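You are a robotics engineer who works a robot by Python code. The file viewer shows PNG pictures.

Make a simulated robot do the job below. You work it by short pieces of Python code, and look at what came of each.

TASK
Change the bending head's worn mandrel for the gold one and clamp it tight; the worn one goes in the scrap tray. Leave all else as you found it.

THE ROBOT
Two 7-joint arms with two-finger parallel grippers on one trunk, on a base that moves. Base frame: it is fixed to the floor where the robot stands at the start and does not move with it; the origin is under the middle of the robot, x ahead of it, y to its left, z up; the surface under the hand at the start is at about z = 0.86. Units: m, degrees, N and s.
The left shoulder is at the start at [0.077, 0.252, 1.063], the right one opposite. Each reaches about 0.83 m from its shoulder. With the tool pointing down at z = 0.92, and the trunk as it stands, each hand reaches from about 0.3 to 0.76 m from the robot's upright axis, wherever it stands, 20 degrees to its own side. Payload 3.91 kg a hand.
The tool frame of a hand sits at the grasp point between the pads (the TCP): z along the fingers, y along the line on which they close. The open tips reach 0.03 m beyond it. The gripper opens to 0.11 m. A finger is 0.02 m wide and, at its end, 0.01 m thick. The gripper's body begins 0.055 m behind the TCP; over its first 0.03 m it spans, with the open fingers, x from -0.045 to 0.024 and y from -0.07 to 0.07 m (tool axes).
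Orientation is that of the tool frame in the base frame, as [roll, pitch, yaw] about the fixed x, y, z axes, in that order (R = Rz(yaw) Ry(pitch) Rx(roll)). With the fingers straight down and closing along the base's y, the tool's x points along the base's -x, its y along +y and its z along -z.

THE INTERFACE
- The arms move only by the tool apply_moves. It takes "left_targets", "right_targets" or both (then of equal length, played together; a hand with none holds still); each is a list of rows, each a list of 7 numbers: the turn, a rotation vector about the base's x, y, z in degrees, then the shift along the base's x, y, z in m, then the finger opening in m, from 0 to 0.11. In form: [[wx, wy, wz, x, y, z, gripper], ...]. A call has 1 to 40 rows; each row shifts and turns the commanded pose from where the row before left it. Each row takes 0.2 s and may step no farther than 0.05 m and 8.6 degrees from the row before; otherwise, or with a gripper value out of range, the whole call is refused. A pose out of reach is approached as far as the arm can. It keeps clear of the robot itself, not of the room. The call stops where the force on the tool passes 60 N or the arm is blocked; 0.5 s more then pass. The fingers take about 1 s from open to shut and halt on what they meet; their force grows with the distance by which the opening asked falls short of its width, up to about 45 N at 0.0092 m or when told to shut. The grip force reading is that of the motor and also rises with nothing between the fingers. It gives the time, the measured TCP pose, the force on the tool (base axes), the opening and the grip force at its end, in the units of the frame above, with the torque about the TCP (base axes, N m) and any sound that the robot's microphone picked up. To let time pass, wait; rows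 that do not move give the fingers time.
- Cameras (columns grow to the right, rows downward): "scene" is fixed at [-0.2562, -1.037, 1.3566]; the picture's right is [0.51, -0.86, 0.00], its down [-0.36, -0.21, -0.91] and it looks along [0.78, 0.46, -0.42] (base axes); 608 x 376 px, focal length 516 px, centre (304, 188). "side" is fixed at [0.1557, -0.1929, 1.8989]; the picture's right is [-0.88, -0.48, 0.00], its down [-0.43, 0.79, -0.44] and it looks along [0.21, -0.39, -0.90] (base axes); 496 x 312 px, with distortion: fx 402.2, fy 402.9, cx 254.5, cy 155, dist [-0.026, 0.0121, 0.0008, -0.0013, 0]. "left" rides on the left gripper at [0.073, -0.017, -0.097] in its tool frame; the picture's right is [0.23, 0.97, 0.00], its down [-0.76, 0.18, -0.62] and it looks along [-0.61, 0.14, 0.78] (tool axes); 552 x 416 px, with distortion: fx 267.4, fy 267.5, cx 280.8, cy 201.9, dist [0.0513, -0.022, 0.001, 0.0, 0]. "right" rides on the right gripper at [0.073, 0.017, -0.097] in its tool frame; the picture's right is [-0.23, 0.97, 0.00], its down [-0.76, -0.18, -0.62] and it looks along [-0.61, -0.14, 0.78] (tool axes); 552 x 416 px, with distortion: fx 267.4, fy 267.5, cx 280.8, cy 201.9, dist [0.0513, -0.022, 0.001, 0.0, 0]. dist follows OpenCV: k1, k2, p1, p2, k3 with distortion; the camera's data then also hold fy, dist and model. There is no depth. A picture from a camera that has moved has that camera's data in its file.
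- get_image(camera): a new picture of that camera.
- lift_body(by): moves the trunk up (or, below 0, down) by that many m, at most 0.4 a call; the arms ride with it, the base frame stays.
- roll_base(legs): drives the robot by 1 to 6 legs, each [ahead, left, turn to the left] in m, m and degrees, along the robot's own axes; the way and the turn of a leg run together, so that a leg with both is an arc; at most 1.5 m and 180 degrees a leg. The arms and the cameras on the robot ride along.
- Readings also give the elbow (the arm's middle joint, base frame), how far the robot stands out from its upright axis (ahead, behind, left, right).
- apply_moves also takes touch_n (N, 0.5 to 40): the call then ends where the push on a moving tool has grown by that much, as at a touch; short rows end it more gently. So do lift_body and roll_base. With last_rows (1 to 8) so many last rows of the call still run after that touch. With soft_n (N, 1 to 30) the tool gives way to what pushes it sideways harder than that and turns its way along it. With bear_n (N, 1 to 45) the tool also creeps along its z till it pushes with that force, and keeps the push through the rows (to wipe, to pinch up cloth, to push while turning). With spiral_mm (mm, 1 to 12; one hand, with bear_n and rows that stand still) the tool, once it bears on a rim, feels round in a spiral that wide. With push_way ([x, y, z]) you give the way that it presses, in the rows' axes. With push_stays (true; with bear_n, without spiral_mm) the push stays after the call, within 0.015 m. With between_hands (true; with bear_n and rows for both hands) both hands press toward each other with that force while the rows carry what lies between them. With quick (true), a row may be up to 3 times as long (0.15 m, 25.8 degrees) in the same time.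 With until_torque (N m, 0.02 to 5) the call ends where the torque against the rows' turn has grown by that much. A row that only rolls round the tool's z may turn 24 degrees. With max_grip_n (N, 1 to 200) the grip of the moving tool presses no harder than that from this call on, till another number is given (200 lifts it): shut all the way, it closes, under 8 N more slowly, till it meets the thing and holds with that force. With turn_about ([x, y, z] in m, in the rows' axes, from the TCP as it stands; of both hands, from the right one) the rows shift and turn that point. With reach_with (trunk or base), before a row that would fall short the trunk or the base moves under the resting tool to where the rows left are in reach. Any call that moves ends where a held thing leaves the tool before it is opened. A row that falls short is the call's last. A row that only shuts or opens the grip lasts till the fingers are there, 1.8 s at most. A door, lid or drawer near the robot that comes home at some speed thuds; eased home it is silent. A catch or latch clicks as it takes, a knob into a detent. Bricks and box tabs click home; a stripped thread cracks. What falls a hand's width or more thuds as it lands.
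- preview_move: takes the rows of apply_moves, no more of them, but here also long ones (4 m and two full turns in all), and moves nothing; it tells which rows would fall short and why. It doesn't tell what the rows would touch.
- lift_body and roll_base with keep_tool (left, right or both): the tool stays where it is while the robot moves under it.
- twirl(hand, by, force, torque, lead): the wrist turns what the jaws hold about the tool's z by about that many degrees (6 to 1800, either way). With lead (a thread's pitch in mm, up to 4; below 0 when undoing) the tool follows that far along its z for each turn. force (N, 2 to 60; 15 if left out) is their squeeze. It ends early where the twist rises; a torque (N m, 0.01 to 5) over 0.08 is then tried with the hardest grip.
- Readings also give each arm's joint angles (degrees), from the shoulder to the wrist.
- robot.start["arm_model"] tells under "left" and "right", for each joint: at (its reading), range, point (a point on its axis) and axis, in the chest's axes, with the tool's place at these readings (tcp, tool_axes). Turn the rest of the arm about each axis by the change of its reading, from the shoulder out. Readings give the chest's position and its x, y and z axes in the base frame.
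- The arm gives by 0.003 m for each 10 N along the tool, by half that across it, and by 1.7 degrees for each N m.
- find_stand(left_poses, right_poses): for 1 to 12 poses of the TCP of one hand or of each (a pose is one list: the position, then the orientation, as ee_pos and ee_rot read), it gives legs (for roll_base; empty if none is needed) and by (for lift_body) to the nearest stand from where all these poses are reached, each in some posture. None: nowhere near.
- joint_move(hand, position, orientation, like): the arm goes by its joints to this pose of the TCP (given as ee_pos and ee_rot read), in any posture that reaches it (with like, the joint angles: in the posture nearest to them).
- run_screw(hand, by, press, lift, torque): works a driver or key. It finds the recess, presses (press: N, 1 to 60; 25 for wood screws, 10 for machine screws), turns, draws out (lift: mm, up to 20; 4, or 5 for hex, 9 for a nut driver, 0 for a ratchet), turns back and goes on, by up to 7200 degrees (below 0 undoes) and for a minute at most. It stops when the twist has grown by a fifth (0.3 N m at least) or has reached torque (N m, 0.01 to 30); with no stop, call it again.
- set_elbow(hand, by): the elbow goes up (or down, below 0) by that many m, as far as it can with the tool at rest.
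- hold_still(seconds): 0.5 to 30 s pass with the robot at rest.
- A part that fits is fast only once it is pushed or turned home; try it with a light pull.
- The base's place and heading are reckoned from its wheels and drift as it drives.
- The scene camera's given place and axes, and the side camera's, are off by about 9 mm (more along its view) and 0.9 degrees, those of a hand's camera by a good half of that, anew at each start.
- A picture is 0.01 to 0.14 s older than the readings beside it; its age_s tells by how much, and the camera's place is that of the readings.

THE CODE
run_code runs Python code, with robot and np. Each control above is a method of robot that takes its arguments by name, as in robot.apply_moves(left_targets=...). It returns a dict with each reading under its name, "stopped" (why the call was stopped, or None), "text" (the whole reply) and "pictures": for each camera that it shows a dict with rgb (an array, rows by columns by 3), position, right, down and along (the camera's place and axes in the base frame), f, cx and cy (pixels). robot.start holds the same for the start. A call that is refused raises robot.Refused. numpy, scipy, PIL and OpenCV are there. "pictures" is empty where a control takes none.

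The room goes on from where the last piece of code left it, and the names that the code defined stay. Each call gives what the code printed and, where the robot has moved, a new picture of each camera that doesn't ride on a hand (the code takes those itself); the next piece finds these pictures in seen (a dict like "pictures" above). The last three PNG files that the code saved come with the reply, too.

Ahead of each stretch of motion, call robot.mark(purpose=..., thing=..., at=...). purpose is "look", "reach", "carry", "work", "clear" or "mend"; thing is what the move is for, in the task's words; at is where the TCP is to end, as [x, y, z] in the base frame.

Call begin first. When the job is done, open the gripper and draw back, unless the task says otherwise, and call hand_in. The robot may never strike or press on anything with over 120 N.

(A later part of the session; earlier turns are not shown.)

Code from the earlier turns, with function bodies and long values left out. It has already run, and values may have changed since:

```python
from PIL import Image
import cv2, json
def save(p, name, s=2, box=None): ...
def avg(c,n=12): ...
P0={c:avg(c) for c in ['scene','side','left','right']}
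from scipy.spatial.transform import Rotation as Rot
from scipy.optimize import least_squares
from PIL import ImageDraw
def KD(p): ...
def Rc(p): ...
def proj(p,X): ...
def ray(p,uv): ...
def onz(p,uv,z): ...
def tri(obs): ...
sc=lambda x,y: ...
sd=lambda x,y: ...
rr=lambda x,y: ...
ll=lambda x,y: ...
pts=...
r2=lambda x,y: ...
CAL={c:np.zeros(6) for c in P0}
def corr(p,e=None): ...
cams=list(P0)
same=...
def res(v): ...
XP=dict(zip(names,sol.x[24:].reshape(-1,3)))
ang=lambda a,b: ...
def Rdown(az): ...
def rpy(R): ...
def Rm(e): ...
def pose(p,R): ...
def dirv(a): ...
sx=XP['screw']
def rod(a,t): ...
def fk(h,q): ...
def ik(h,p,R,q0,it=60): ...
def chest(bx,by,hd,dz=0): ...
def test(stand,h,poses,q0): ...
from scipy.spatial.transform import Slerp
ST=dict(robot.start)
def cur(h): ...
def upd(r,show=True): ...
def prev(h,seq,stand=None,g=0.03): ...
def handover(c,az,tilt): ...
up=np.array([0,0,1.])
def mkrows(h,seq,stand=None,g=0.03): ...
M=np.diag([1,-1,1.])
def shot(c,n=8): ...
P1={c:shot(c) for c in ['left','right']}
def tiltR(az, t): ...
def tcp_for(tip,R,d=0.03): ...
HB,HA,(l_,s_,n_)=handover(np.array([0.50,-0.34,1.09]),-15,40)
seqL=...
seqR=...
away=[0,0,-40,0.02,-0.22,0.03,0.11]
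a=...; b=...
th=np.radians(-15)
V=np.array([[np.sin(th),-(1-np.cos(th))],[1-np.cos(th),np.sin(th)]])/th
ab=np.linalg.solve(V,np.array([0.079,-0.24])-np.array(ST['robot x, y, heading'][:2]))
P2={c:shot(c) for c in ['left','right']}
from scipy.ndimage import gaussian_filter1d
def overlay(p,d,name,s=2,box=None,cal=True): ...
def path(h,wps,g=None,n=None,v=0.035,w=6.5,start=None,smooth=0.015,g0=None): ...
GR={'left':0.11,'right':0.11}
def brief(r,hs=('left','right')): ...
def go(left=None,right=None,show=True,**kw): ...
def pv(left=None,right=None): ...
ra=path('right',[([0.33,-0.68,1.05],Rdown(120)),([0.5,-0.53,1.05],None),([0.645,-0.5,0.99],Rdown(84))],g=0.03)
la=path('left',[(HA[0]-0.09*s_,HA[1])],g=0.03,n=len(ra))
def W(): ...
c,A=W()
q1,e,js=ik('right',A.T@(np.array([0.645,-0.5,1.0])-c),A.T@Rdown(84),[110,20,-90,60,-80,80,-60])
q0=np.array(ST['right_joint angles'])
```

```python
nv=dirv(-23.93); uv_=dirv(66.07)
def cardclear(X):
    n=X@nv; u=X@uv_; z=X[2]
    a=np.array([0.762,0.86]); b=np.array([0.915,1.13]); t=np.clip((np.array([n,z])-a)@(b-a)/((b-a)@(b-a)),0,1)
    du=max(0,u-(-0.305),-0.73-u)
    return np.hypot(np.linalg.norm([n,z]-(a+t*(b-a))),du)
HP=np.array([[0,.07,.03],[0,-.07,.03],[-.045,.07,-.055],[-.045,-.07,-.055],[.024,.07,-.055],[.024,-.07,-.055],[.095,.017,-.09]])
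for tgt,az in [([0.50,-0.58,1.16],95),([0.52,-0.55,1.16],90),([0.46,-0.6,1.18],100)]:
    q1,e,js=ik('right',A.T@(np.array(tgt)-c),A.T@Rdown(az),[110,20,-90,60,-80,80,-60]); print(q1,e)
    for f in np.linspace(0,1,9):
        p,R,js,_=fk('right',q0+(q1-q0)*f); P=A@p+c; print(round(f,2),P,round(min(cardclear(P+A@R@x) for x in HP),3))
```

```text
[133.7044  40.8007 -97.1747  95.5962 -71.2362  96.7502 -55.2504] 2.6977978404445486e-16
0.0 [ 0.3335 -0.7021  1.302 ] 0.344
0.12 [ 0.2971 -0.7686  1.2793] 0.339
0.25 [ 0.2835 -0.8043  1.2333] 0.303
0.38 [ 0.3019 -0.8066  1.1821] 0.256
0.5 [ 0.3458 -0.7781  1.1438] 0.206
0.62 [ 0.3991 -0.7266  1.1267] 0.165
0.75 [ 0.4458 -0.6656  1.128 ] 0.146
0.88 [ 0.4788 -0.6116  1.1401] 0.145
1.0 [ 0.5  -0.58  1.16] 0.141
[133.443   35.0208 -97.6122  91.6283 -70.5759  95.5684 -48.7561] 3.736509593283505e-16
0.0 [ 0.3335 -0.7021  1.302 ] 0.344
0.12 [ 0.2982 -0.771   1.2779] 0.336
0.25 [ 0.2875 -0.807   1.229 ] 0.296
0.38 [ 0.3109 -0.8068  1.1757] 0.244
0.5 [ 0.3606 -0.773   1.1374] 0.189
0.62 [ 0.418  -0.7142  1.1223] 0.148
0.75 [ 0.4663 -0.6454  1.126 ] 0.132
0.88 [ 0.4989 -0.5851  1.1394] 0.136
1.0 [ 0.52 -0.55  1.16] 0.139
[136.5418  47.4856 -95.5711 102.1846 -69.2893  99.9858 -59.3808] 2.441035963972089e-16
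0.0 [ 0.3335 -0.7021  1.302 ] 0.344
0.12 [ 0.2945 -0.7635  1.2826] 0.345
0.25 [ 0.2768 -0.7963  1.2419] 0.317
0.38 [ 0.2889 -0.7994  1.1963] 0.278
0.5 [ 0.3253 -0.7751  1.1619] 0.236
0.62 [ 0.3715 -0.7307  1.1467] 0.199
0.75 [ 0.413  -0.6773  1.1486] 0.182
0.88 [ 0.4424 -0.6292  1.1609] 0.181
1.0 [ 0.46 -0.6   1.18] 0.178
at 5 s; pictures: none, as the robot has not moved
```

```python
DR=np.array([0.002,-0.006,0])
SH=[P2['left'],P2['right']]
def snap(c):
    p=shot(c); p['w']=ST[c+'_width']; SH.append(p); return p
robot.mark(purpose="reach",thing="hex key",at=[float(x) for x in HA[0]-0.09*s_])
go(left=path('left',[(HA[0]-0.09*s_,HA[1])],g=0.04))
robot.mark(purpose="reach",thing="hex key",at=[0.652,-0.514,0.893])
tgt=np.array([0.52,-0.55,1.14])
q1,e,js=ik('right',A.T@(tgt-c),A.T@Rdown(90),[110,20,-90,60,-80,80,-60])
r=upd(robot.joint_move(hand='right',position=list(map(float,tgt)),orientation=list(map(float,rpy(Rdown(90)))),like=list(map(float,q1))),False); brief(r)
a=snap('right'); b=snap('left')
overlay(a,{k:v+DR for k,v in XP.items()},'a.png'); overlay(b,{k:v+DR for k,v in XP.items()},'b.png')
ra=path('right',[([0.652,-0.514,0.95],Rdown(84))],g=0.035); pv(right=ra)
```

```text
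t 7.7 stopped: None
left ee_pos=[0.5624, -0.2857, 1.1745] ee_rot=[-140.2, -0.1, 165.1] ft_force=[-0.5, -0.5, 0.6] ft_torque=[-0.01, 0.02, 0.0] width=0.0402 finger_force=0.1 joint angles=[100.7, 36.8, -55.9, 101.5, 105.7, -83.4, 65.8]
  > left joints allow a turn about the tool's z of: [240.0, -110.0]
Traceback (most recent call last):
  File "code17", line 11, in <module>
    r=upd(robot.joint_move(hand='right',position=list(map(float,tgt)),orientation=list(map(float,rpy(Rdown(90)))),like=list(map(float,q1))),False); brief(r)
          ~~~~~~~~~~~~~~~~^^^^^^^^^^^^^^^^^^^^^^^^^^^^^^^^^^^^^^^^^^^^^^^^^^^^^^^^^^^^^^^^^^^^^^^^^^^^^^^^^^^^^^^^^^^^^^^^^^^^^^^^^^^^^^^^^
Refused: it found no way there; nothing moved
at 8 s; pictures: scene, side
```

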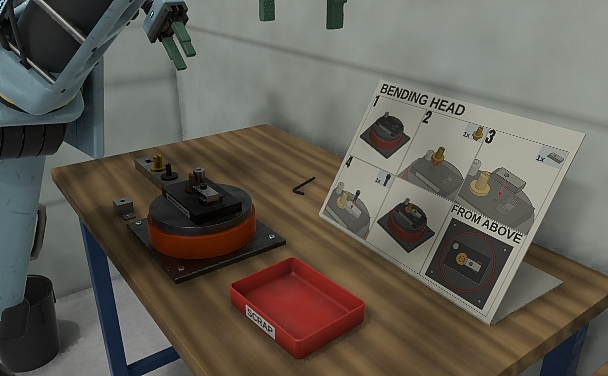

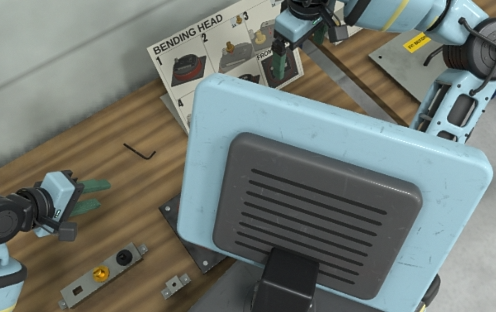

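```python
c,A=W()
for tgt,az in [([0.48,-0.60,1.13],95),([0.46,-0.62,1.10],95),([0.42,-0.67,1.10],100),([0.38,-0.70,1.10],100)]:
    tgt=np.array(tgt)
    q1,e,js=ik('right',A.T@(tgt-c),A.T@Rdown(az),[110,20,-90,60,-80,80,-60])
    try:
        r=upd(robot.joint_move(hand='right',position=list(map(float,tgt)),orientation=list(map(float,rpy(Rdown(az)))),like=list(map(float,q1))),False); brief(r); break
    except robot.Refused as ex: print(tgt,q1,ex)
a=snap('right'); b=snap('left')
overlay(a,{k:v+DR for k,v in XP.items()},'a.png'); overlay(b,{k:v+DR for k,v in XP.items()},'b.png')
ra=path('right',[([0.652,-0.514,0.95],Rdown(84))],g=0.035); pv(right=ra)
```

```text
t 12.7 stopped: None
left ee_pos=[0.5622, -0.2855, 1.1742] ee_rot=[-140.2, -0.1, 165.1] ft_force=[-0.6, 0.8, 0.8] ft_torque=[-0.02, 0.0, 0.02] width=0.0402 finger_force=0.0 joint angles=[100.5, 36.8, -55.9, 101.6, 105.6, -83.4, 65.8]
right ee_pos=[0.4797, -0.6, 1.1302] ee_rot=[179.9, -0.1, 95.0] ft_force=[-0.6, -0.6, 0.1] ft_torque=[0.04, 0.03, 0.02] width=0.1102 finger_force=0.1 joint angles=[126.8, 46.5, -92.0, 101.6, -76.4, 97.7, -54.2]
every row is in reach
at 13 s; pictures: scene, side, a.png, b.png
```

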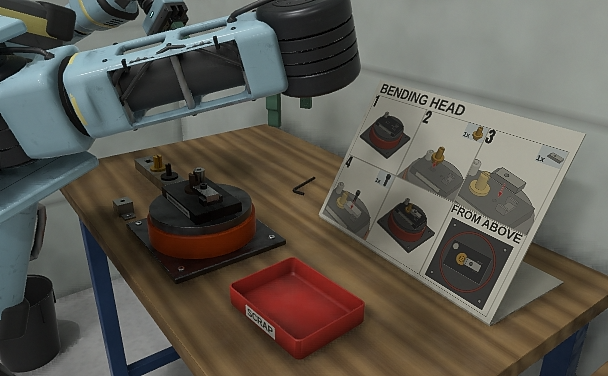

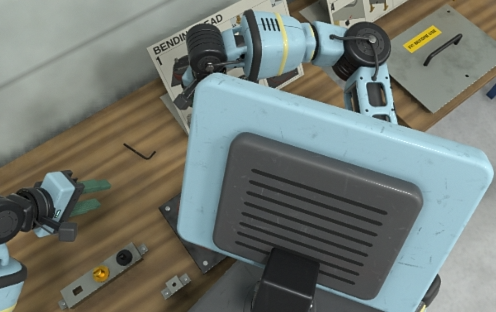

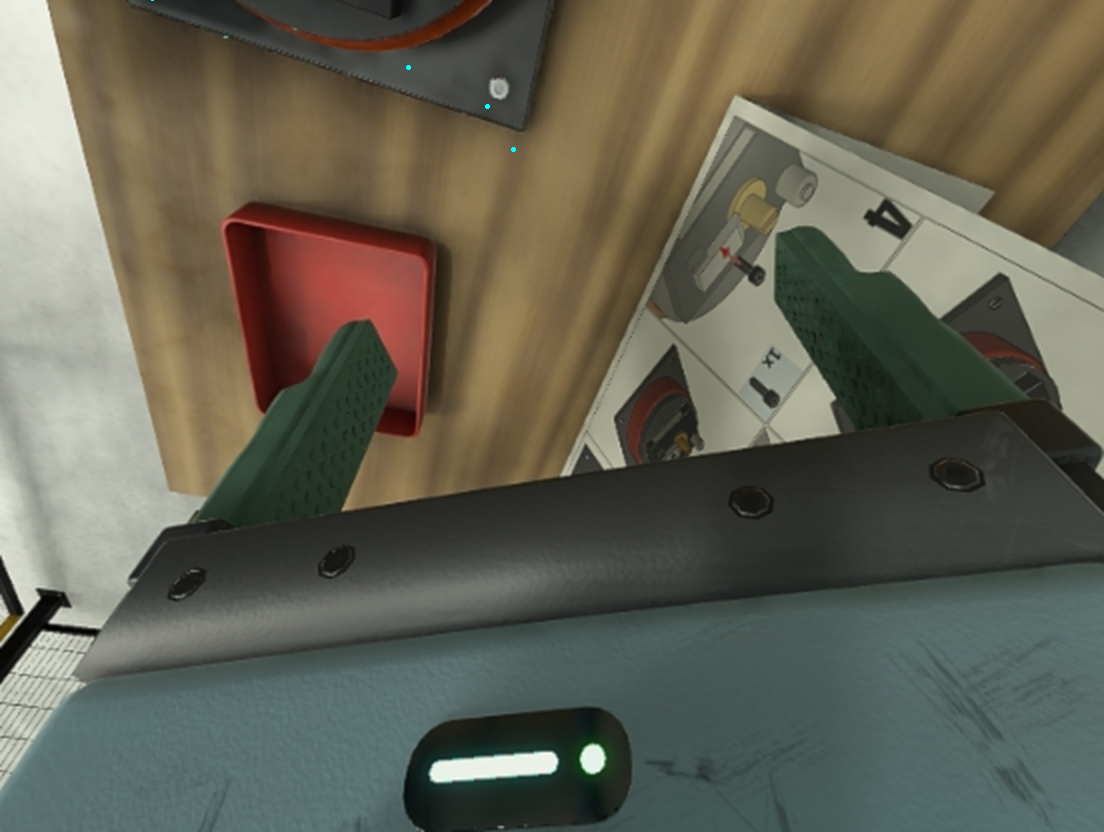

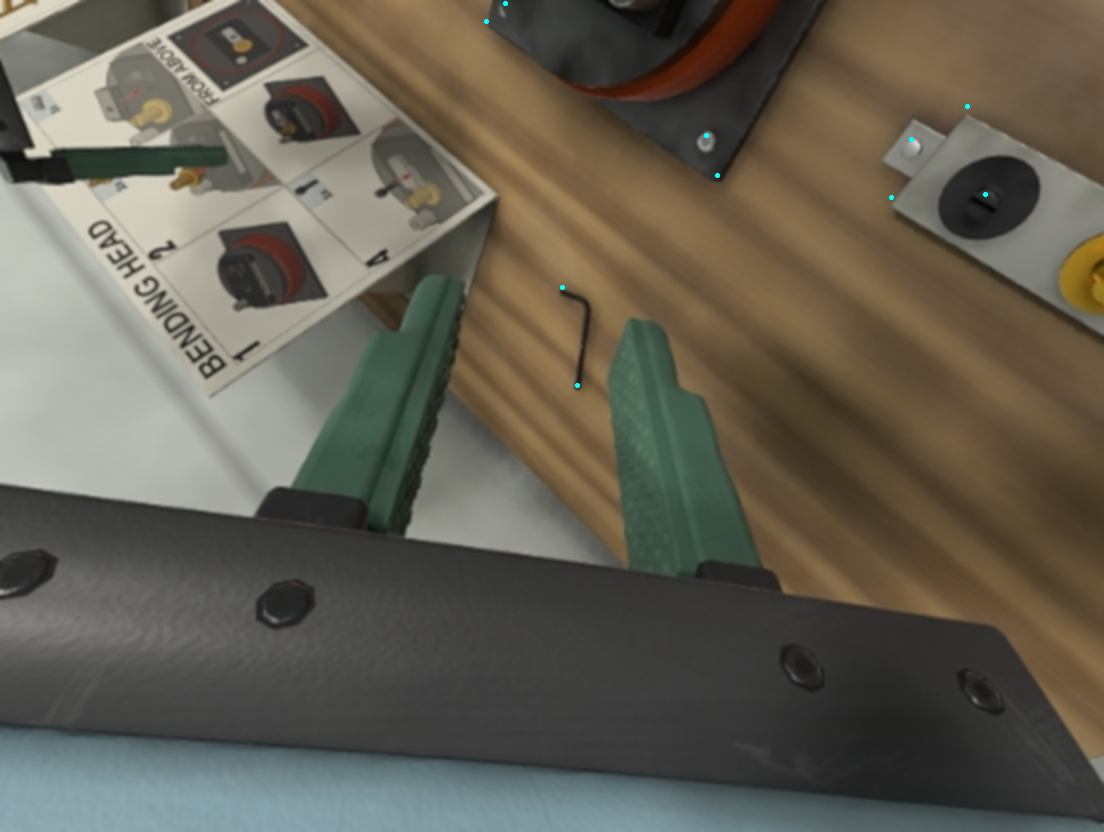

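```python
def fcorn(p):
    w=p['w']; return {'f':np.array([p['tcp']+p['R']@np.array([x,sy*w/2,z]) for x in(-.01,.01) for sy in(-1,1) for z in(.03,0,-.03)])}
P2['left']['w']=0.1099;P2['right']['w']=0.1102
def tile(specs,name,cols=2):
    ims=[]
    for p,d,box,s,cal in specs:
        overlay(p,d,'/tmp/t.png',s,box,cal); ims.append(Image.open('/tmp/t.png').copy())
    w=max(i.width for i in ims);h=max(i.height for i in ims)
    o=Image.new('RGB',(w*cols,h*((len(ims)+cols-1)//cols)))
    for k,i in enumerate(ims): o.paste(i,(k%cols*w,k//cols*h))
    o.save(name)
R3,L3=SH[2],SH[3]
tile([(R3,fcorn(R3),(150,145,220,215),10,False),(R3,fcorn(R3),(370,100,440,170),10,False),(SH[0],fcorn(SH[0]),(110,105,180,175),10,False),(SH[0],fcorn(SH[0]),(345,160,415,230),10,False)],'a.png')
tile([(L3,fcorn(L3),(190,120,260,190),10,False),(L3,fcorn(L3),(285,145,355,215),10,False)],'b.png')
```

```text
at 13 s; pictures: a.png, t.png, b.png
```

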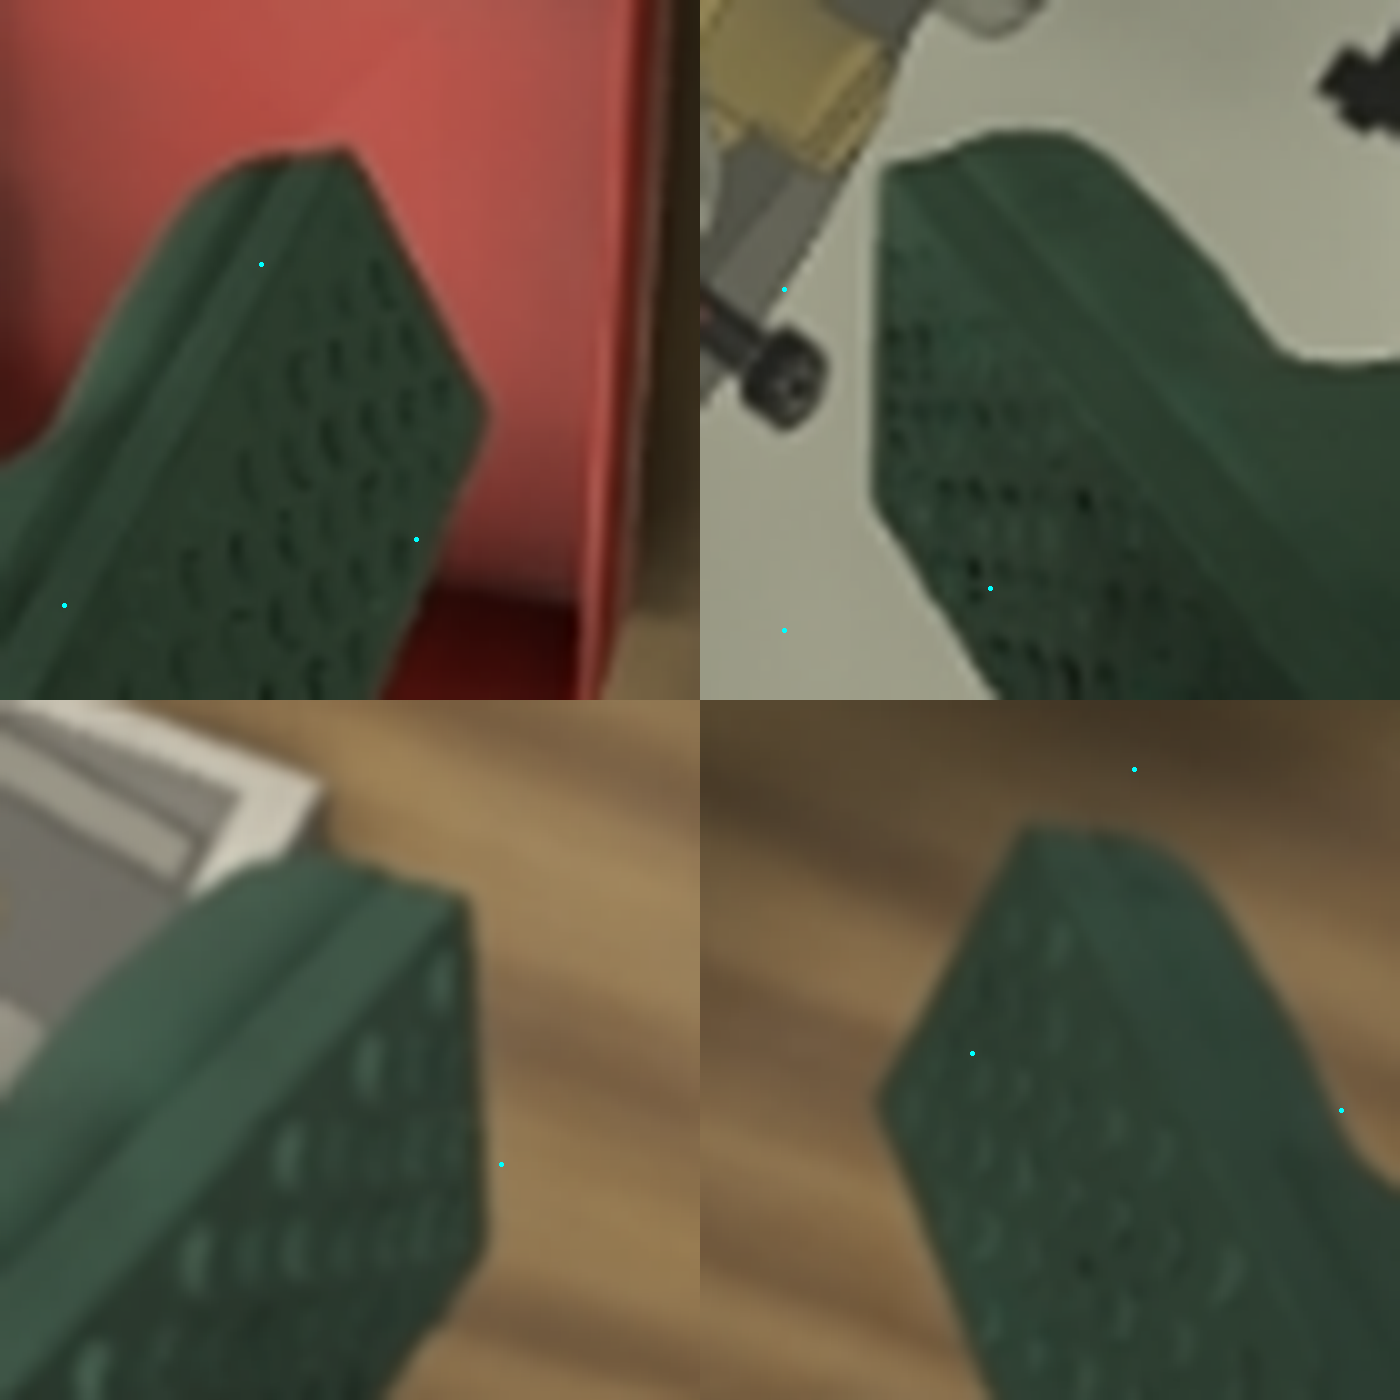

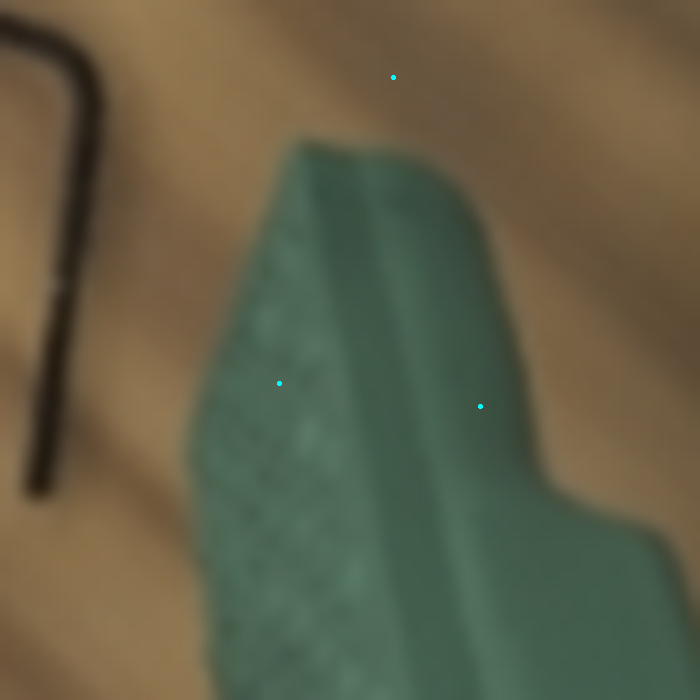

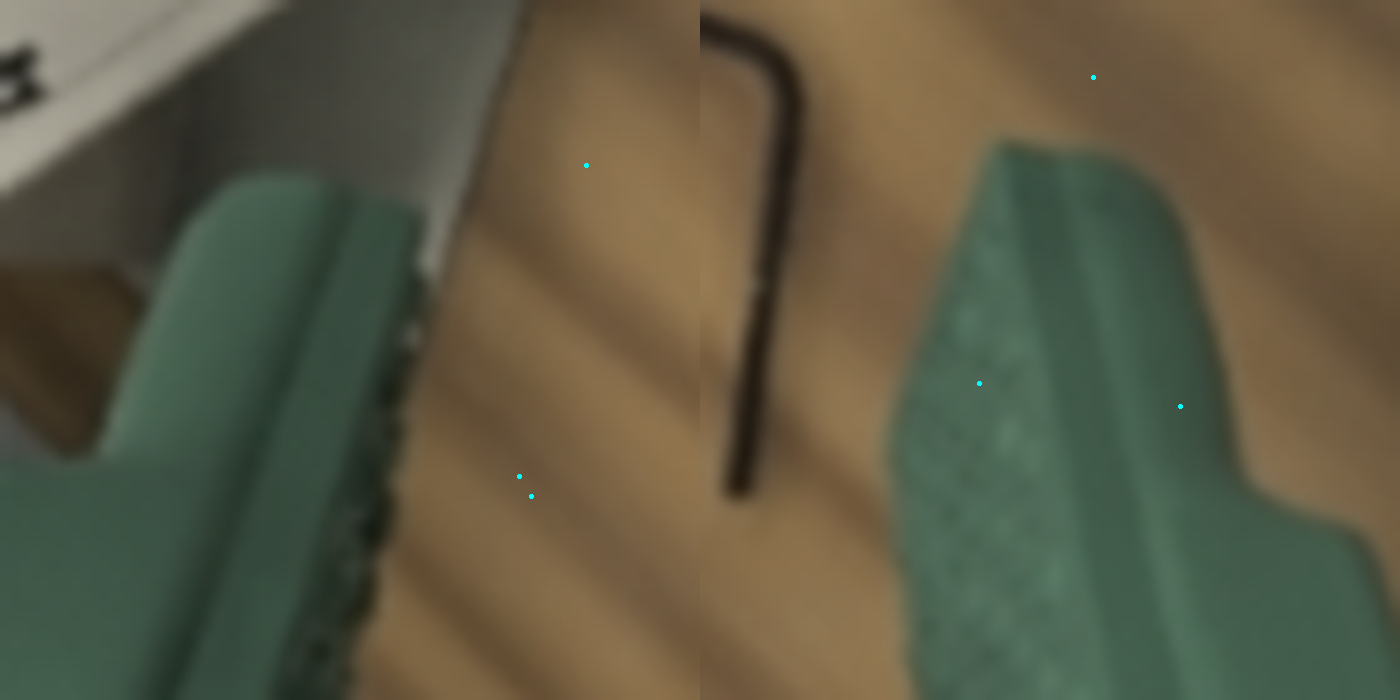

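```python
def ovimg(p,d,s=2,box=None,cal=True):
    q=corr(p) if cal else p
    im=Image.fromarray(p['rgb']); box=box or (0,0,im.width,im.height)
    im=im.crop(box); im=im.resize((int(im.width*s),int(im.height*s)),Image.BICUBIC); dr=ImageDraw.Draw(im)
    for k,X in d.items():
        for u,v in np.atleast_2d(proj(q,X)):
            u=(u-box[0])*s;v=(v-box[1])*s
            if abs(u)<1e4 and abs(v)<1e4: dr.ellipse([u-1.5,v-1.5,u+1.5,v+1.5],fill=(0,255,255))
    return im
def tile(ims,name,cols=2):
    w=max(i.width for i in ims);h=max(i.height for i in ims)
    o=Image.new('RGB',(w*cols,h*((len(ims)+cols-1)//cols)))
    for k,i in enumerate(ims): o.paste(i,(k%cols*w,k//cols*h))
    o.save(name)
for p in list(P0.values())+list(P1.values()): p['pre']=True
def add(p,d,s=2,o=(0,0)):
    for n,uv in d.items(): pts.setdefault(n,[]).append((p,(o[0]+uv[0]/s,o[1]+uv[1]/s)))
add(P1['left'],{'rackbR':(192,135),'rackbL':(457,302),'hole':(404.5,281),'rackFL':(429,324),'tabFL':(701,203),'boltFL':(6,101),'plateFL':(45,138)})
add(P1['right'],{'boltNL':(636.5,51.5),'boltFR':(391,220),'boltFL':(588,257.5),'park':(744,78),'parkbR':(706,66),'rackbR':(703,225),'keyshort':(508,375),'keylong':(545,427),'screw':(468,172),'roller':(561,228)})
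add(P2['left'],{'boltFR':(238,23),'boltFL':(525,151),'rackbR':(681,139),'keyshort':(398,306),'keylong':(441,386),'rackFL':(888,277),'hole':(876,235.5),'plateFL':(540,183),'plateFR':(211,42),'cardBL':(284.5,227)})
add(P2['right'],{'boltFR':(749,128),'boltFL':(987,106),'roller':(1052,37),'plateFR':(724,151),'cardBL':(760,264.5),'cardBR':(369,278)})
add(R3,{'boltFR':(499,88),'plateFR':(524,129),'cardBL':(735,95)})
add(L3,{'boltFL':(706,142),'rackbR':(911,147),'keyshort':(562,291),'keylong':(578,388),'rackFR':(892,207),'rackNR':(967,114),'cardBL':(498,195),'blacktop':(985,203)})
add(P1['right'],{'cardBL':(425,336),'cardBR':(15,260)})
FO=[(R3,1,-1,(184.7,159.4)),(R3,-1,-1,(199.1,186.2)),(R3,1,1,(388.0,116.3)),(R3,-1,1,(387.0,150.3)),
    (SH[0],1,-1,(157.1,124.5)),(SH[0],-1,-1,(158.8,160.2)),(SH[0],1,1,(377.2,172.0)),(SH[0],-1,1,(362.2,200.2)),
    (L3,1,-1,(232.8,141.0)),(L3,1,1,(314.6,158.8)),(L3,-1,1,(303.6,189.0))]
def drift(p,d):
    Z=rod(up,d[2]); o=np.array([0.4,-0.4,0]); q=dict(p); q['position']=Z@(p['position']-o)+o+[d[0],d[1],0]
    for k in('right','down','along'): q[k]=Z@p[k]
    return q
DRF=np.array([0.002,-0.006,0.]); FP=np.array([0.01,0.03,0.0003])
def BA(verbose=True,extra=None):
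    global XP,DRF,FP
    names=[n for n in pts if len(pts[n])>1]
    views=[]
    for n in names:
        for p,_ in pts[n]:
            if not any(p is v for v in views): views.append(p)
    ob=[([i for i,n in enumerate(names) for p,_ in pts[n] if p is v],np.array([uv for n in names for p,uv in pts[n] if p is v])) for v in views]
    X0=np.array([XP[n] if n in XP else tri([(cc(p),uv) for p,uv in pts[n]])[0] for n in names]); nv_=len(views)
    def res(v,det=False):
        E={c:v[6*i:6*i+6] for i,c in enumerate(cams)}; d=v[24:27]; fp=v[27:30]; pe=v[30:30+6*nv_].reshape(-1,6); Xa=v[30+6*nv_:].reshape(-1,3); X=dict(zip(names,Xa))
        r=[];dd=[]
        for p,(ii,uv),e in zip(views,ob,pe):
            q=corr(p,E[p['cam']]+e)
            if p.get('pre'): q=drift(q,d)
            er=np.atleast_2d(proj(q,Xa[ii]))-uv; r.append(er.ravel()/0.4); dd.append((p['cam'],[(names[i],np.round(x,1)) for i,x in zip(ii,er) if np.abs(x).max()>0.7],np.round(e[:3]*1000,1),np.round(np.degrees(e[3:]),2)))
        r.append((pe[:,:3]/0.0004).ravel()); r.append((pe[:,3:]/np.radians(.08)).ravel())
        fr=[proj(corr(p,E[p['cam']]),p['tcp']+p['R']@np.array([a*fp[0],b*(p['w']/2+fp[2]),fp[1]]))-uv for p,a,b,uv in FO]
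        r.append(np.ravel(fr)/0.35); r.append((fp-[.01,.03,.0003])/[.0005,.001,.0005]); r.append(d/[.01,.01,.01])
        for c in cams:
            k=1 if c in('scene','side') else .6
            r+= [E[c][:3]/(0.006*k),E[c][3:]/np.radians(.55*k)]
        for g in same:
            z=np.array([X[n][2] for n in g if n in X]); r.append((z-z.mean())/0.0003)
        r.append([(X['tabFL'][2]-0.86)/0.004,(X['keyshort'][2]-X['tabFL'][2]-0.003)/0.0005])
        if extra: r.append(extra(X))
        if det: return dd,np.round(fr,1)
        return np.concatenate(r)
    v0=np.r_[np.concatenate([CAL[c] for c in cams]),DRF,FP,np.zeros(6*nv_),X0.ravel()]
    sol=least_squares(res,v0,loss='soft_l1',x_scale=0.001,max_nfev=40); v=sol.x
    for i,c in enumerate(cams): CAL[c]=v[6*i:6*i+6]; print(c,np.round(CAL[c][:3]*1000,1),np.round(np.degrees(CAL[c][3:]),2))
    DRF=v[24:27];FP=v[27:30]; print('drift',DRF,'finger',FP,'cost',sol.cost)
    XP=dict(zip(names,v[30+6*nv_:].reshape(-1,3)))
    if verbose:
        dd,fr=res(v,True)
        for x in dd: print(x)
        print(fr.tolist())
def cc(p):
    q=corr(p); return drift(q,DRF) if (p.get('pre') or p['cam'] in('scene','side')) else q
BA()
for n in ['screw','worn','park','goldtop','keyshort','keylong','tabFL','strapNR','blkNR','hole','cardBL']: print(n,XP[n])
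```

```text
scene [13.7  4.2 -0.5] [0.37 0.17 0.34]
side [ 1.1 -5.  -5.1] [-0.08  0.16 -0.24]
left [ 7.3 -3.6  4.3] [-0.24  0.37 -0.24]
right [-5.   6.7 -4.1] [-0.34  0.14 -0.24]
drift [ 0.0007 -0.0024 -0.0023] finger [0.0098 0.0301 0.0015] cost 98.88596710399044
('scene', [], array([ 0.,  0., -0.]), array([0.01, 0.  , 0.01]))
('side', [('parkbR', array([ 0.2, -0.7])), ('rackbR', array([ 0.3, -0.7]))], array([ 0., -0., -0.]), array([-0.,  0., -0.]))
('right', [], array([ 0.2, -0.4,  0. ]), array([ 0.09,  0.1 , -0.02]))
('right', [], array([-0.2,  0. , -0. ]), array([ 0.01, -0.18,  0.02]))
('left', [], array([ 0. , -0. ,  0.2]), array([ 0.  , -0.02,  0.06]))
('right', [], array([0.2, 0.1, 0. ]), array([-0.02,  0.05,  0.03]))
('right', [('plateFR', array([0.2, 0.9]))], array([-0. ,  0.3,  0.1]), array([-0.11,  0.  , -0.04]))
('left', [('plateFL', array([-2.1,  0.2]))], array([0. , 0. , 0.1]), array([-0.01,  0.03, -0.04]))
('left', [('rackFR', array([-0.4, -0.9]))], array([-0. , -0.1, -0.4]), array([ 0.02, -0.02, -0.02]))
('left', [('rackNR', array([-1.3,  0.1])), ('tabFL', array([-0.1,  0.7]))], array([-0.1,  0.2,  0. ]), array([-0.02, -0.03, -0.03]))
[[0.1, -0.1], [-0.3, 0.2], [0.0, 0.2], [0.0, -0.3], [0.3, 0.1], [0.4, 0.2], [1.0, 0.9], [0.3, 0.6], [-4.9, -1.0], [-2.2, -0.5], [-2.0, -0.6]]
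screw [ 0.3945 -0.4637  0.9744]
worn [ 0.4104 -0.4291  0.9828]
park [ 0.3966 -0.2365  0.8873]
goldtop [ 0.5681 -0.1702  0.9176]
keyshort [ 0.6592 -0.5208  0.8608]
keylong [ 0.7541 -0.4965  0.8608]
tabFL [0.4781 0.1207 0.8577]
strapNR [ 0.3703 -0.4922  0.9658]
blkNR [ 0.3309 -0.4977  0.9494]
hole [ 0.5944 -0.1105  0.8837]
cardBL [ 0.5835 -0.6001  0.8621]
at 13 s; pictures: none, as the robot has not moved
```

```python
robot.mark(purpose="reach",thing="hex key",at=[0.660,-0.512,0.89])
ra=path('right',[([0.63,-0.515,1.02],None),([0.660,-0.5117,0.925],Rdown(84))],g=0.03)
if pv(right=ra): go(right=ra)
R4=snap('right'); L4=snap('left')
overlay(R4,{**XP,**fcorn(R4)},'a.png',6,(180,60,400,240)); overlay(L4,{**XP,**fcorn(R4)},'b.png',6,(180,60,400,240)); overlay(R4,XP,'c.png')
```

```text
every row is in reach
t 15.2 stopped: None
right ee_pos=[0.6595, -0.5118, 0.9241] ee_rot=[179.9, 0.1, 84.0] ft_force=[-0.4, -0.2, 0.7] ft_torque=[-0.01, 0.0, 0.02] width=0.0295 finger_force=0.0 joint angles=[105.0, 9.0, -99.0, 48.0, -87.0, 79.7, -59.9]
  > right joints allow a turn about the tool's z of: [230.0, -110.0]
at 15 s; pictures: scene, side, a.png, b.png, c.png
```

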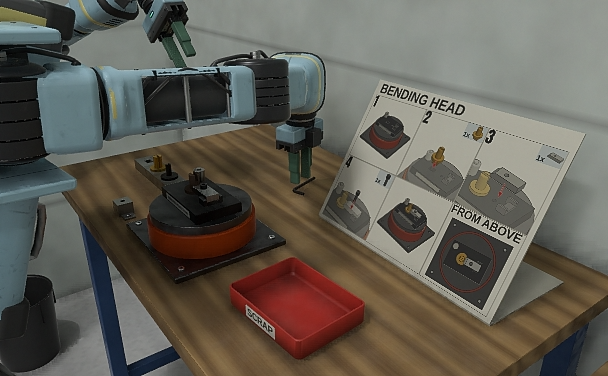

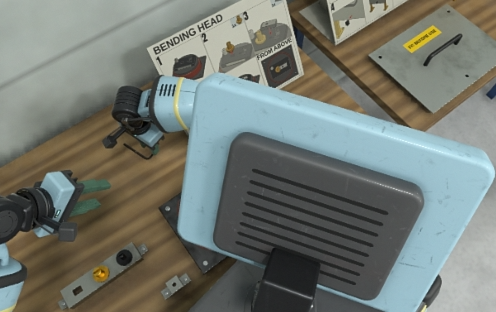

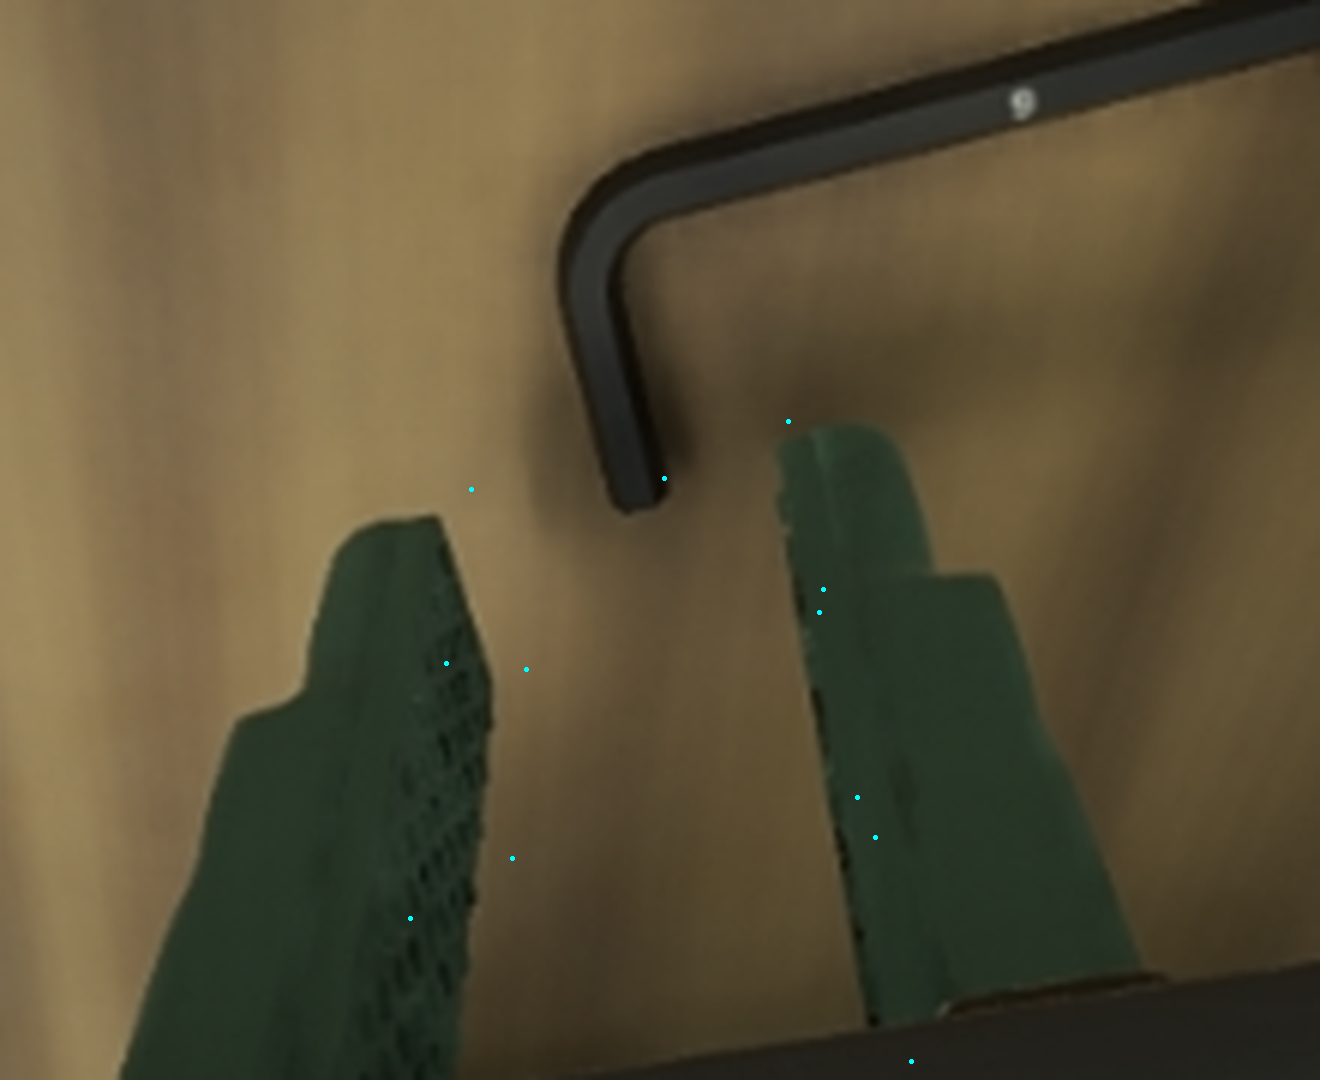

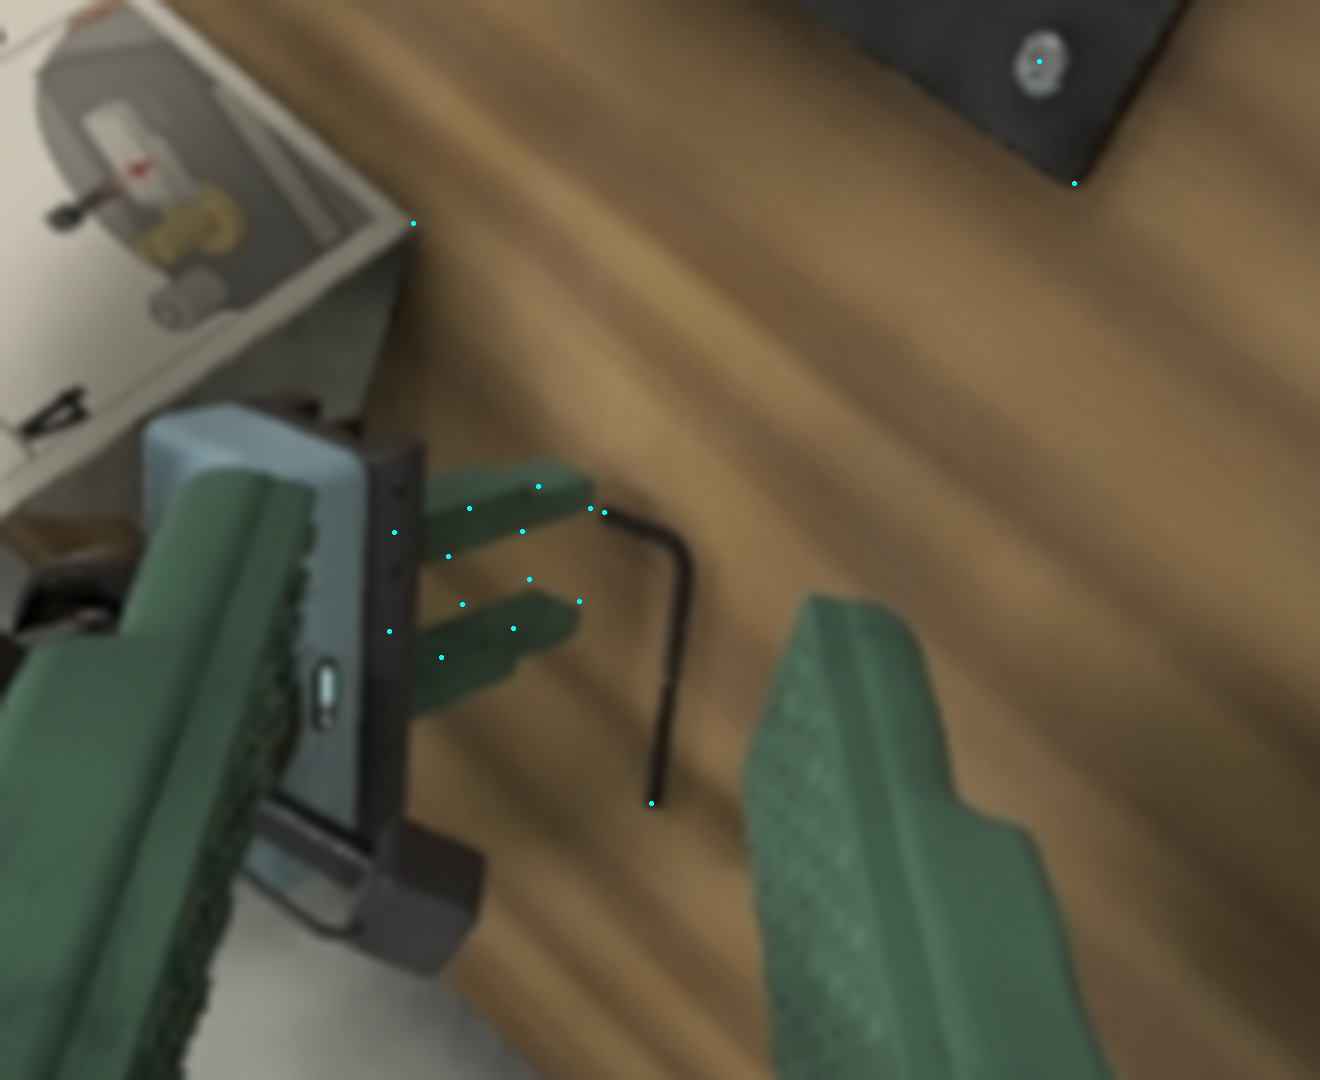

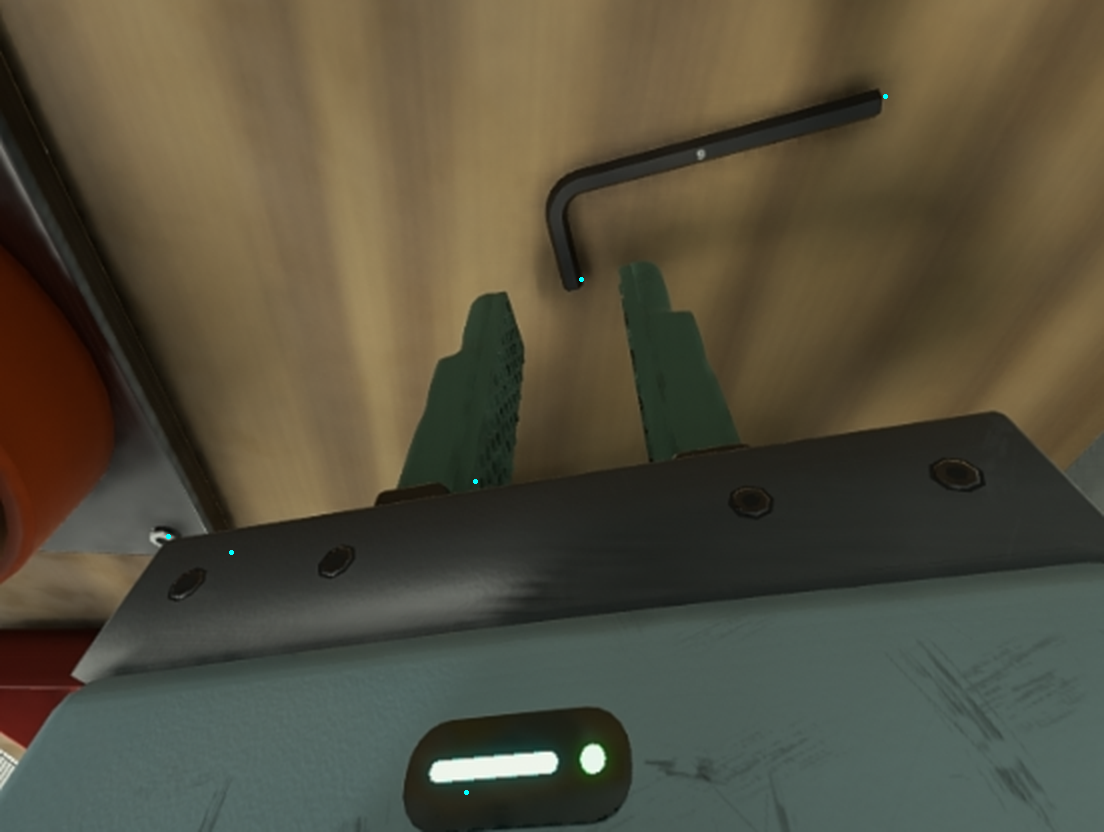

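```python
for p in [P1['left'],P1['right']]+SH:
    print(p['cam'],p['w'] if 'w' in p else '',1000*p['R'].T@(p['position']-p['tcp']),rpy(p['R'].T@Rc(p)),p['f'],p['cx'],p['cy'],p['age_s'])
r=robot.get_image(camera='right'); print(r['text'],r['taken'])
R5=shot('right'); print(R5['position'],R4['position'])
print(cv2.phaseCorrelate(cv2.cvtColor(R4['rgb'],cv2.COLOR_RGB2GRAY)[20:125,250:460].astype(np.float32),cv2.cvtColor(R5['rgb'],cv2.COLOR_RGB2GRAY)[20:125,250:460].astype(np.float32)))
```

```text
left  [ 73.7346 -19.7713 -97.6   ] [-38.5308   0.1149  76.869 ] 267.4 280.8 201.9 0.041
right  [ 73.4085  19.5    -96.917 ] [-38.6815   0.0694 103.033 ] 267.4 280.8 201.9 0.03
left 0.1099 [ 71.2247 -19.8546 -97.0245] [-38.5464  -0.0101  76.7132] 267.4 280.8 201.9 0.052
right 0.1102 [ 73.7593  17.4198 -97.7   ] [-38.4654   0.0073 103.2733] 267.4 280.8 201.9 0.041
right 0.1102 [ 75.2215  20.0885 -98.334 ] [-38.5578  -0.     103.0646] 267.4 280.8 201.9 0.03
left 0.0402 [ 70.7351 -17.563  -96.4936] [-38.5359  -0.0135  76.8848] 267.4 280.8 201.9 0.041
right 0.0295 [ 74.0563  17.6094 -99.0988] [-38.4837  -0.0033 103.088 ] 267.4 280.8 201.9 0.03
left 0.0402 [ 70.6826 -17.6617 -96.5719] [-38.499   -0.0025  76.8454] 267.4 280.8 201.9 0.041
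taken 
[ 0.6846 -0.4398  1.0231] [ 0.6846 -0.4398  1.0231]
((0.00483927229863923, -0.0009039549448957018), 1.019259691074879)
at 15 s; pictures: none, as the robot has not moved
```

```python
for h in('left','right'):
    P0[h]['tcp']=np.array(robot.start[h+'_ee_pos']);P0[h]['R']=Rm(robot.start[h+'_ee_rot'])
NOM={'left':(np.array([.073,-.017,-.097]),Rm([-38.53,0,76.87])),'right':(np.array([.073,.017,-.097]),Rm([-38.53,0,103.13]))}
def toolcam(h):
    p=dict(P0[h]); p.pop('pre',None); p['position']=NOM[h][0]; p['right'],p['down'],p['along']=NOM[h][1].T; p['tcp']=np.zeros(3); p['R']=np.eye(3); return p
def tc(h,w): p=toolcam(h); p['w']=w; return p
FO=[(tc(p['cam'],p['w']),a,b,uv) for p,a,b,uv in FO]
o=np.array([180,60])
FO+=[(tc('right',.0295),1,-1,o+np.array([438,515])/6),(tc('right',.0295),-1,-1,o+np.array([492,684])/6),(tc('right',.0295),1,1,o+np.array([779,438])/6)]
add(R4,{'keyshort':(641,497)},6,o); add(R4,{'keylong':(880,101),'boltFR':(162,537)})
ALL=[P0['left'],P0['right'],P1['left'],P1['right']]+SH
for p in ALL: p['pos_given']=p['position'].copy()
def setmode(m):
    for p in ALL:
        Rt=Rc(p)@NOM[p['cam']][1].T
        p['position']=p['pos_given'] if m=='C' else p['tcp']+Rt@NOM[p['cam']][0]
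for m in 'CT':
    print('MODE',m); setmode(m); BA()
    for n in ['screw','keyshort','keylong','tabFL']: print(n,XP[n])
```

```text
MODE C
scene [8.  3.3 3.3] [0.47 0.35 0.28]
side [ 0.4 -0.3 -2. ] [ 0.1   0.12 -0.14]
left [ 4.3 -2.1  5.8] [-0.14  0.49 -0.18]
right [-1.9  4.5 -5.4] [-0.69  0.01 -0.3 ]
drift [ 0.0019 -0.0042 -0.0022] finger [0.0097 0.0296 0.0008] cost 79.92855095795885
('scene', [('blkNL', array([-0.7,  0.5]))], array([0., 0., 0.]), array([0.01, 0.01, 0.01]))
('side', [('rackbR', array([ 0.2, -0.7]))], array([ 0., -0., -0.]), array([ 0.,  0., -0.]))
('right', [('plateFR', array([ 0.9, -0. ]))], array([ 0.1, -0.2,  0.3]), array([0.05, 0.04, 0.01]))
('right', [], array([-0.2, -0.1,  0.1]), array([ 0.05, -0.19,  0.03]))
('left', [], array([0.5, 0.1, 0.2]), array([-0.05,  0.05,  0.1 ]))
('right', [], array([0.3, 0.2, 0.1]), array([-0.06,  0.05,  0.08]))
('right', [('plateFR', array([0.1, 0.9]))], array([-0.3,  0.3,  0.1]), array([-0.09, -0.05, -0.08]))
('right', [], array([0.3, 0.5, 0.3]), array([-0.06,  0.06, -0.04]))
('left', [('rackbR', array([0.9, 0.4])), ('tabFL', array([-0.2, -0.7])), ('plateFL', array([-2.2,  0.2]))], array([ 0.1, -0.1,  0. ]), array([ 0.02,  0.03, -0.02]))
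('left', [('rackFR', array([-0.2, -0.9]))], array([ 0.1, -0. , -1.1]), array([ 0.  ,  0.01, -0.01]))
('left', [('rackFR', array([0.1, 0.7])), ('rackNR', array([-1.4, -0. ]))], array([ 0. ,  0.2, -0.2]), array([-0.01, -0.02, -0.01]))
[[-0.2, -0.1], [-0.3, 0.1], [0.3, -0.0], [0.3, -0.4], [0.0, 0.0], [0.2, 0.1], [0.2, 0.1], [-0.3, -0.1], [-0.2, 0.1], [-0.2, -0.0], [-0.1, -0.3], [-0.1, -0.7], [0.3, 0.2], [-0.7, 0.3]]
screw [ 0.3955 -0.4632  0.9763]
keyshort [ 0.6595 -0.5209  0.8639]
keylong [ 0.7544 -0.4963  0.8638]
tabFL [0.4796 0.1158 0.8608]
MODE T
scene [10.6  3.9 -0.7] [0.42 0.33 0.29]
side [ 1.1 -2.3 -5.3] [ 0.07  0.15 -0.16]
left [ 5.  -1.3  4.9] [-0.04  0.23 -0.2 ]
right [-1.9  5.5 -6.5] [-0.51 -0.02 -0.32]
drift [-0.     -0.0026 -0.0027] finger [0.0097 0.0288 0.001 ] cost 65.87750700871085
('scene', [('blkNL', array([-0.7,  0.4]))], array([ 0.,  0., -0.]), array([0.01, 0.01, 0.01]))
('side', [], array([ 0., -0., -0.]), array([ 0.,  0., -0.]))
('right', [('plateFR', array([ 0.8, -0. ]))], array([ 0.1, -0.1,  0.1]), array([0.02, 0.06, 0.02]))
('right', [], array([-0.1,  0.1,  0.1]), array([-0.01, -0.07,  0.07]))
('left', [], array([0. , 0. , 0.2]), array([-0.04, -0.02,  0.04]))
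('right', [], array([0., 0., 0.]), array([ 0.01, -0.01,  0.  ]))
('right', [('plateFR', array([0.1, 0.8]))], array([-0. ,  0.1, -0. ]), array([-0.01,  0.01, -0.03]))
('right', [], array([0.1, 0.4, 0.1]), array([-0.07,  0.01, -0.05]))
('left', [('rackbR', array([0.8, 0.4])), ('tabFL', array([-0.4, -0.9])), ('plateFL', array([-2.1,  0.2]))], array([ 0. , -0.2,  0.1]), array([ 0.04,  0.01, -0.03]))
('left', [('rackFR', array([-0.3, -0.9]))], array([ 0.2,  0.1, -0.4]), array([-0.02,  0.04,  0.01]))
('left', [('rackNR', array([-1.3, -0.1]))], array([ 0. ,  0.1, -0.3]), array([ 0.01, -0.02,  0.01]))
[[0.0, -0.2], [-0.2, 0.1], [0.2, 0.0], [0.2, -0.3], [0.0, 0.1], [0.3, 0.1], [0.3, 0.0], [-0.2, -0.1], [-0.5, 0.1], [-0.2, -0.1], [0.0, -0.3], [-0.2, -0.6], [0.2, 0.2], [-0.5, 0.3]]
screw [ 0.3937 -0.4636  0.9754]
keyshort [ 0.6584 -0.5216  0.8625]
keylong [ 0.7537 -0.4969  0.8625]
tabFL [0.4786 0.1183 0.8594]
at 15 s; pictures: none, as the robot has not moved
```

```python
def snap(c,n=8):
    p=shot(c,n)
    if c in('left','right'):
        p['w']=ST[c+'_width']; p['pos_given']=p['position'].copy(); p['position']=p['tcp']+Rc(p)@NOM[c][1].T@NOM[c][0]; ALL.append(p)
    return p
q=cc(R4); zt=0.8658
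k=[onz(q,o+np.array(uv)/6,zt) for uv in [(587,300),(636,510),(700,185),(1300,30)]]
azv=lambda d:np.degrees(np.arctan2(d[1],d[0]))
print(k,azv(k[1]-k[0]),azv(k[3]-k[2]))
al=azv(k[3]-k[2]); lk=dirv(al); sk=dirv(al-90)
corner=k[2]+lk*((0.5*(k[0]+k[1])-k[2])@lk); print('corner',corner,'short',(k[1]-corner)@sk,'long',(onz(q,(882/2,105/2),zt)-corner)@lk,'mark',(onz(q,o+np.array([1023,102])/6,zt)-corner)@lk)
KEY0=(corner.copy(),al)
gp=corner+0.0245*sk
rows=path('right',[([gp[0],gp[1],0.897],Rdown(al+90))],g=0.02,n=3)+[[0,0,0,0,0,-0.0015,0.02]]*7
go(right=rows,touch_n=3)
```

```text
[array([ 0.6605, -0.4968,  0.8658]), array([ 0.658 , -0.5207,  0.8658]), array([ 0.6747, -0.4897,  0.8658]), array([ 0.7305, -0.4948,  0.8658])] -96.10580369038209 -5.214219775628
corner [ 0.6611 -0.4885  0.8658] short 0.032367940271943695 long 0.09216393575196763 mark 0.04472870871815761
t 18.4 stopped: stopped in row 10 (right hand): the force on the tool changed by as much as was asked; the commanded pose now lies on the row's line, as far along as the tool got
right ee_pos=[0.6602, -0.5134, 0.8901] ee_rot=[179.9, 0.1, 84.6] ft_force=[-0.1, -0.5, 0.2] ft_torque=[0.04, -0.02, 0.0] width=0.0199 finger_force=0.1 joint angles=[101.7, 7.4, -99.7, 44.4, -88.0, 76.9, -62.1]
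  > right joints allow a turn about the tool's z of: [230.0, -110.0]
  > stopped in row 10 (right hand): the force on the tool changed by as much as was asked; the commanded pose now lies on the row's line, as far along as the tool got
at 18 s; pictures: scene, side
```

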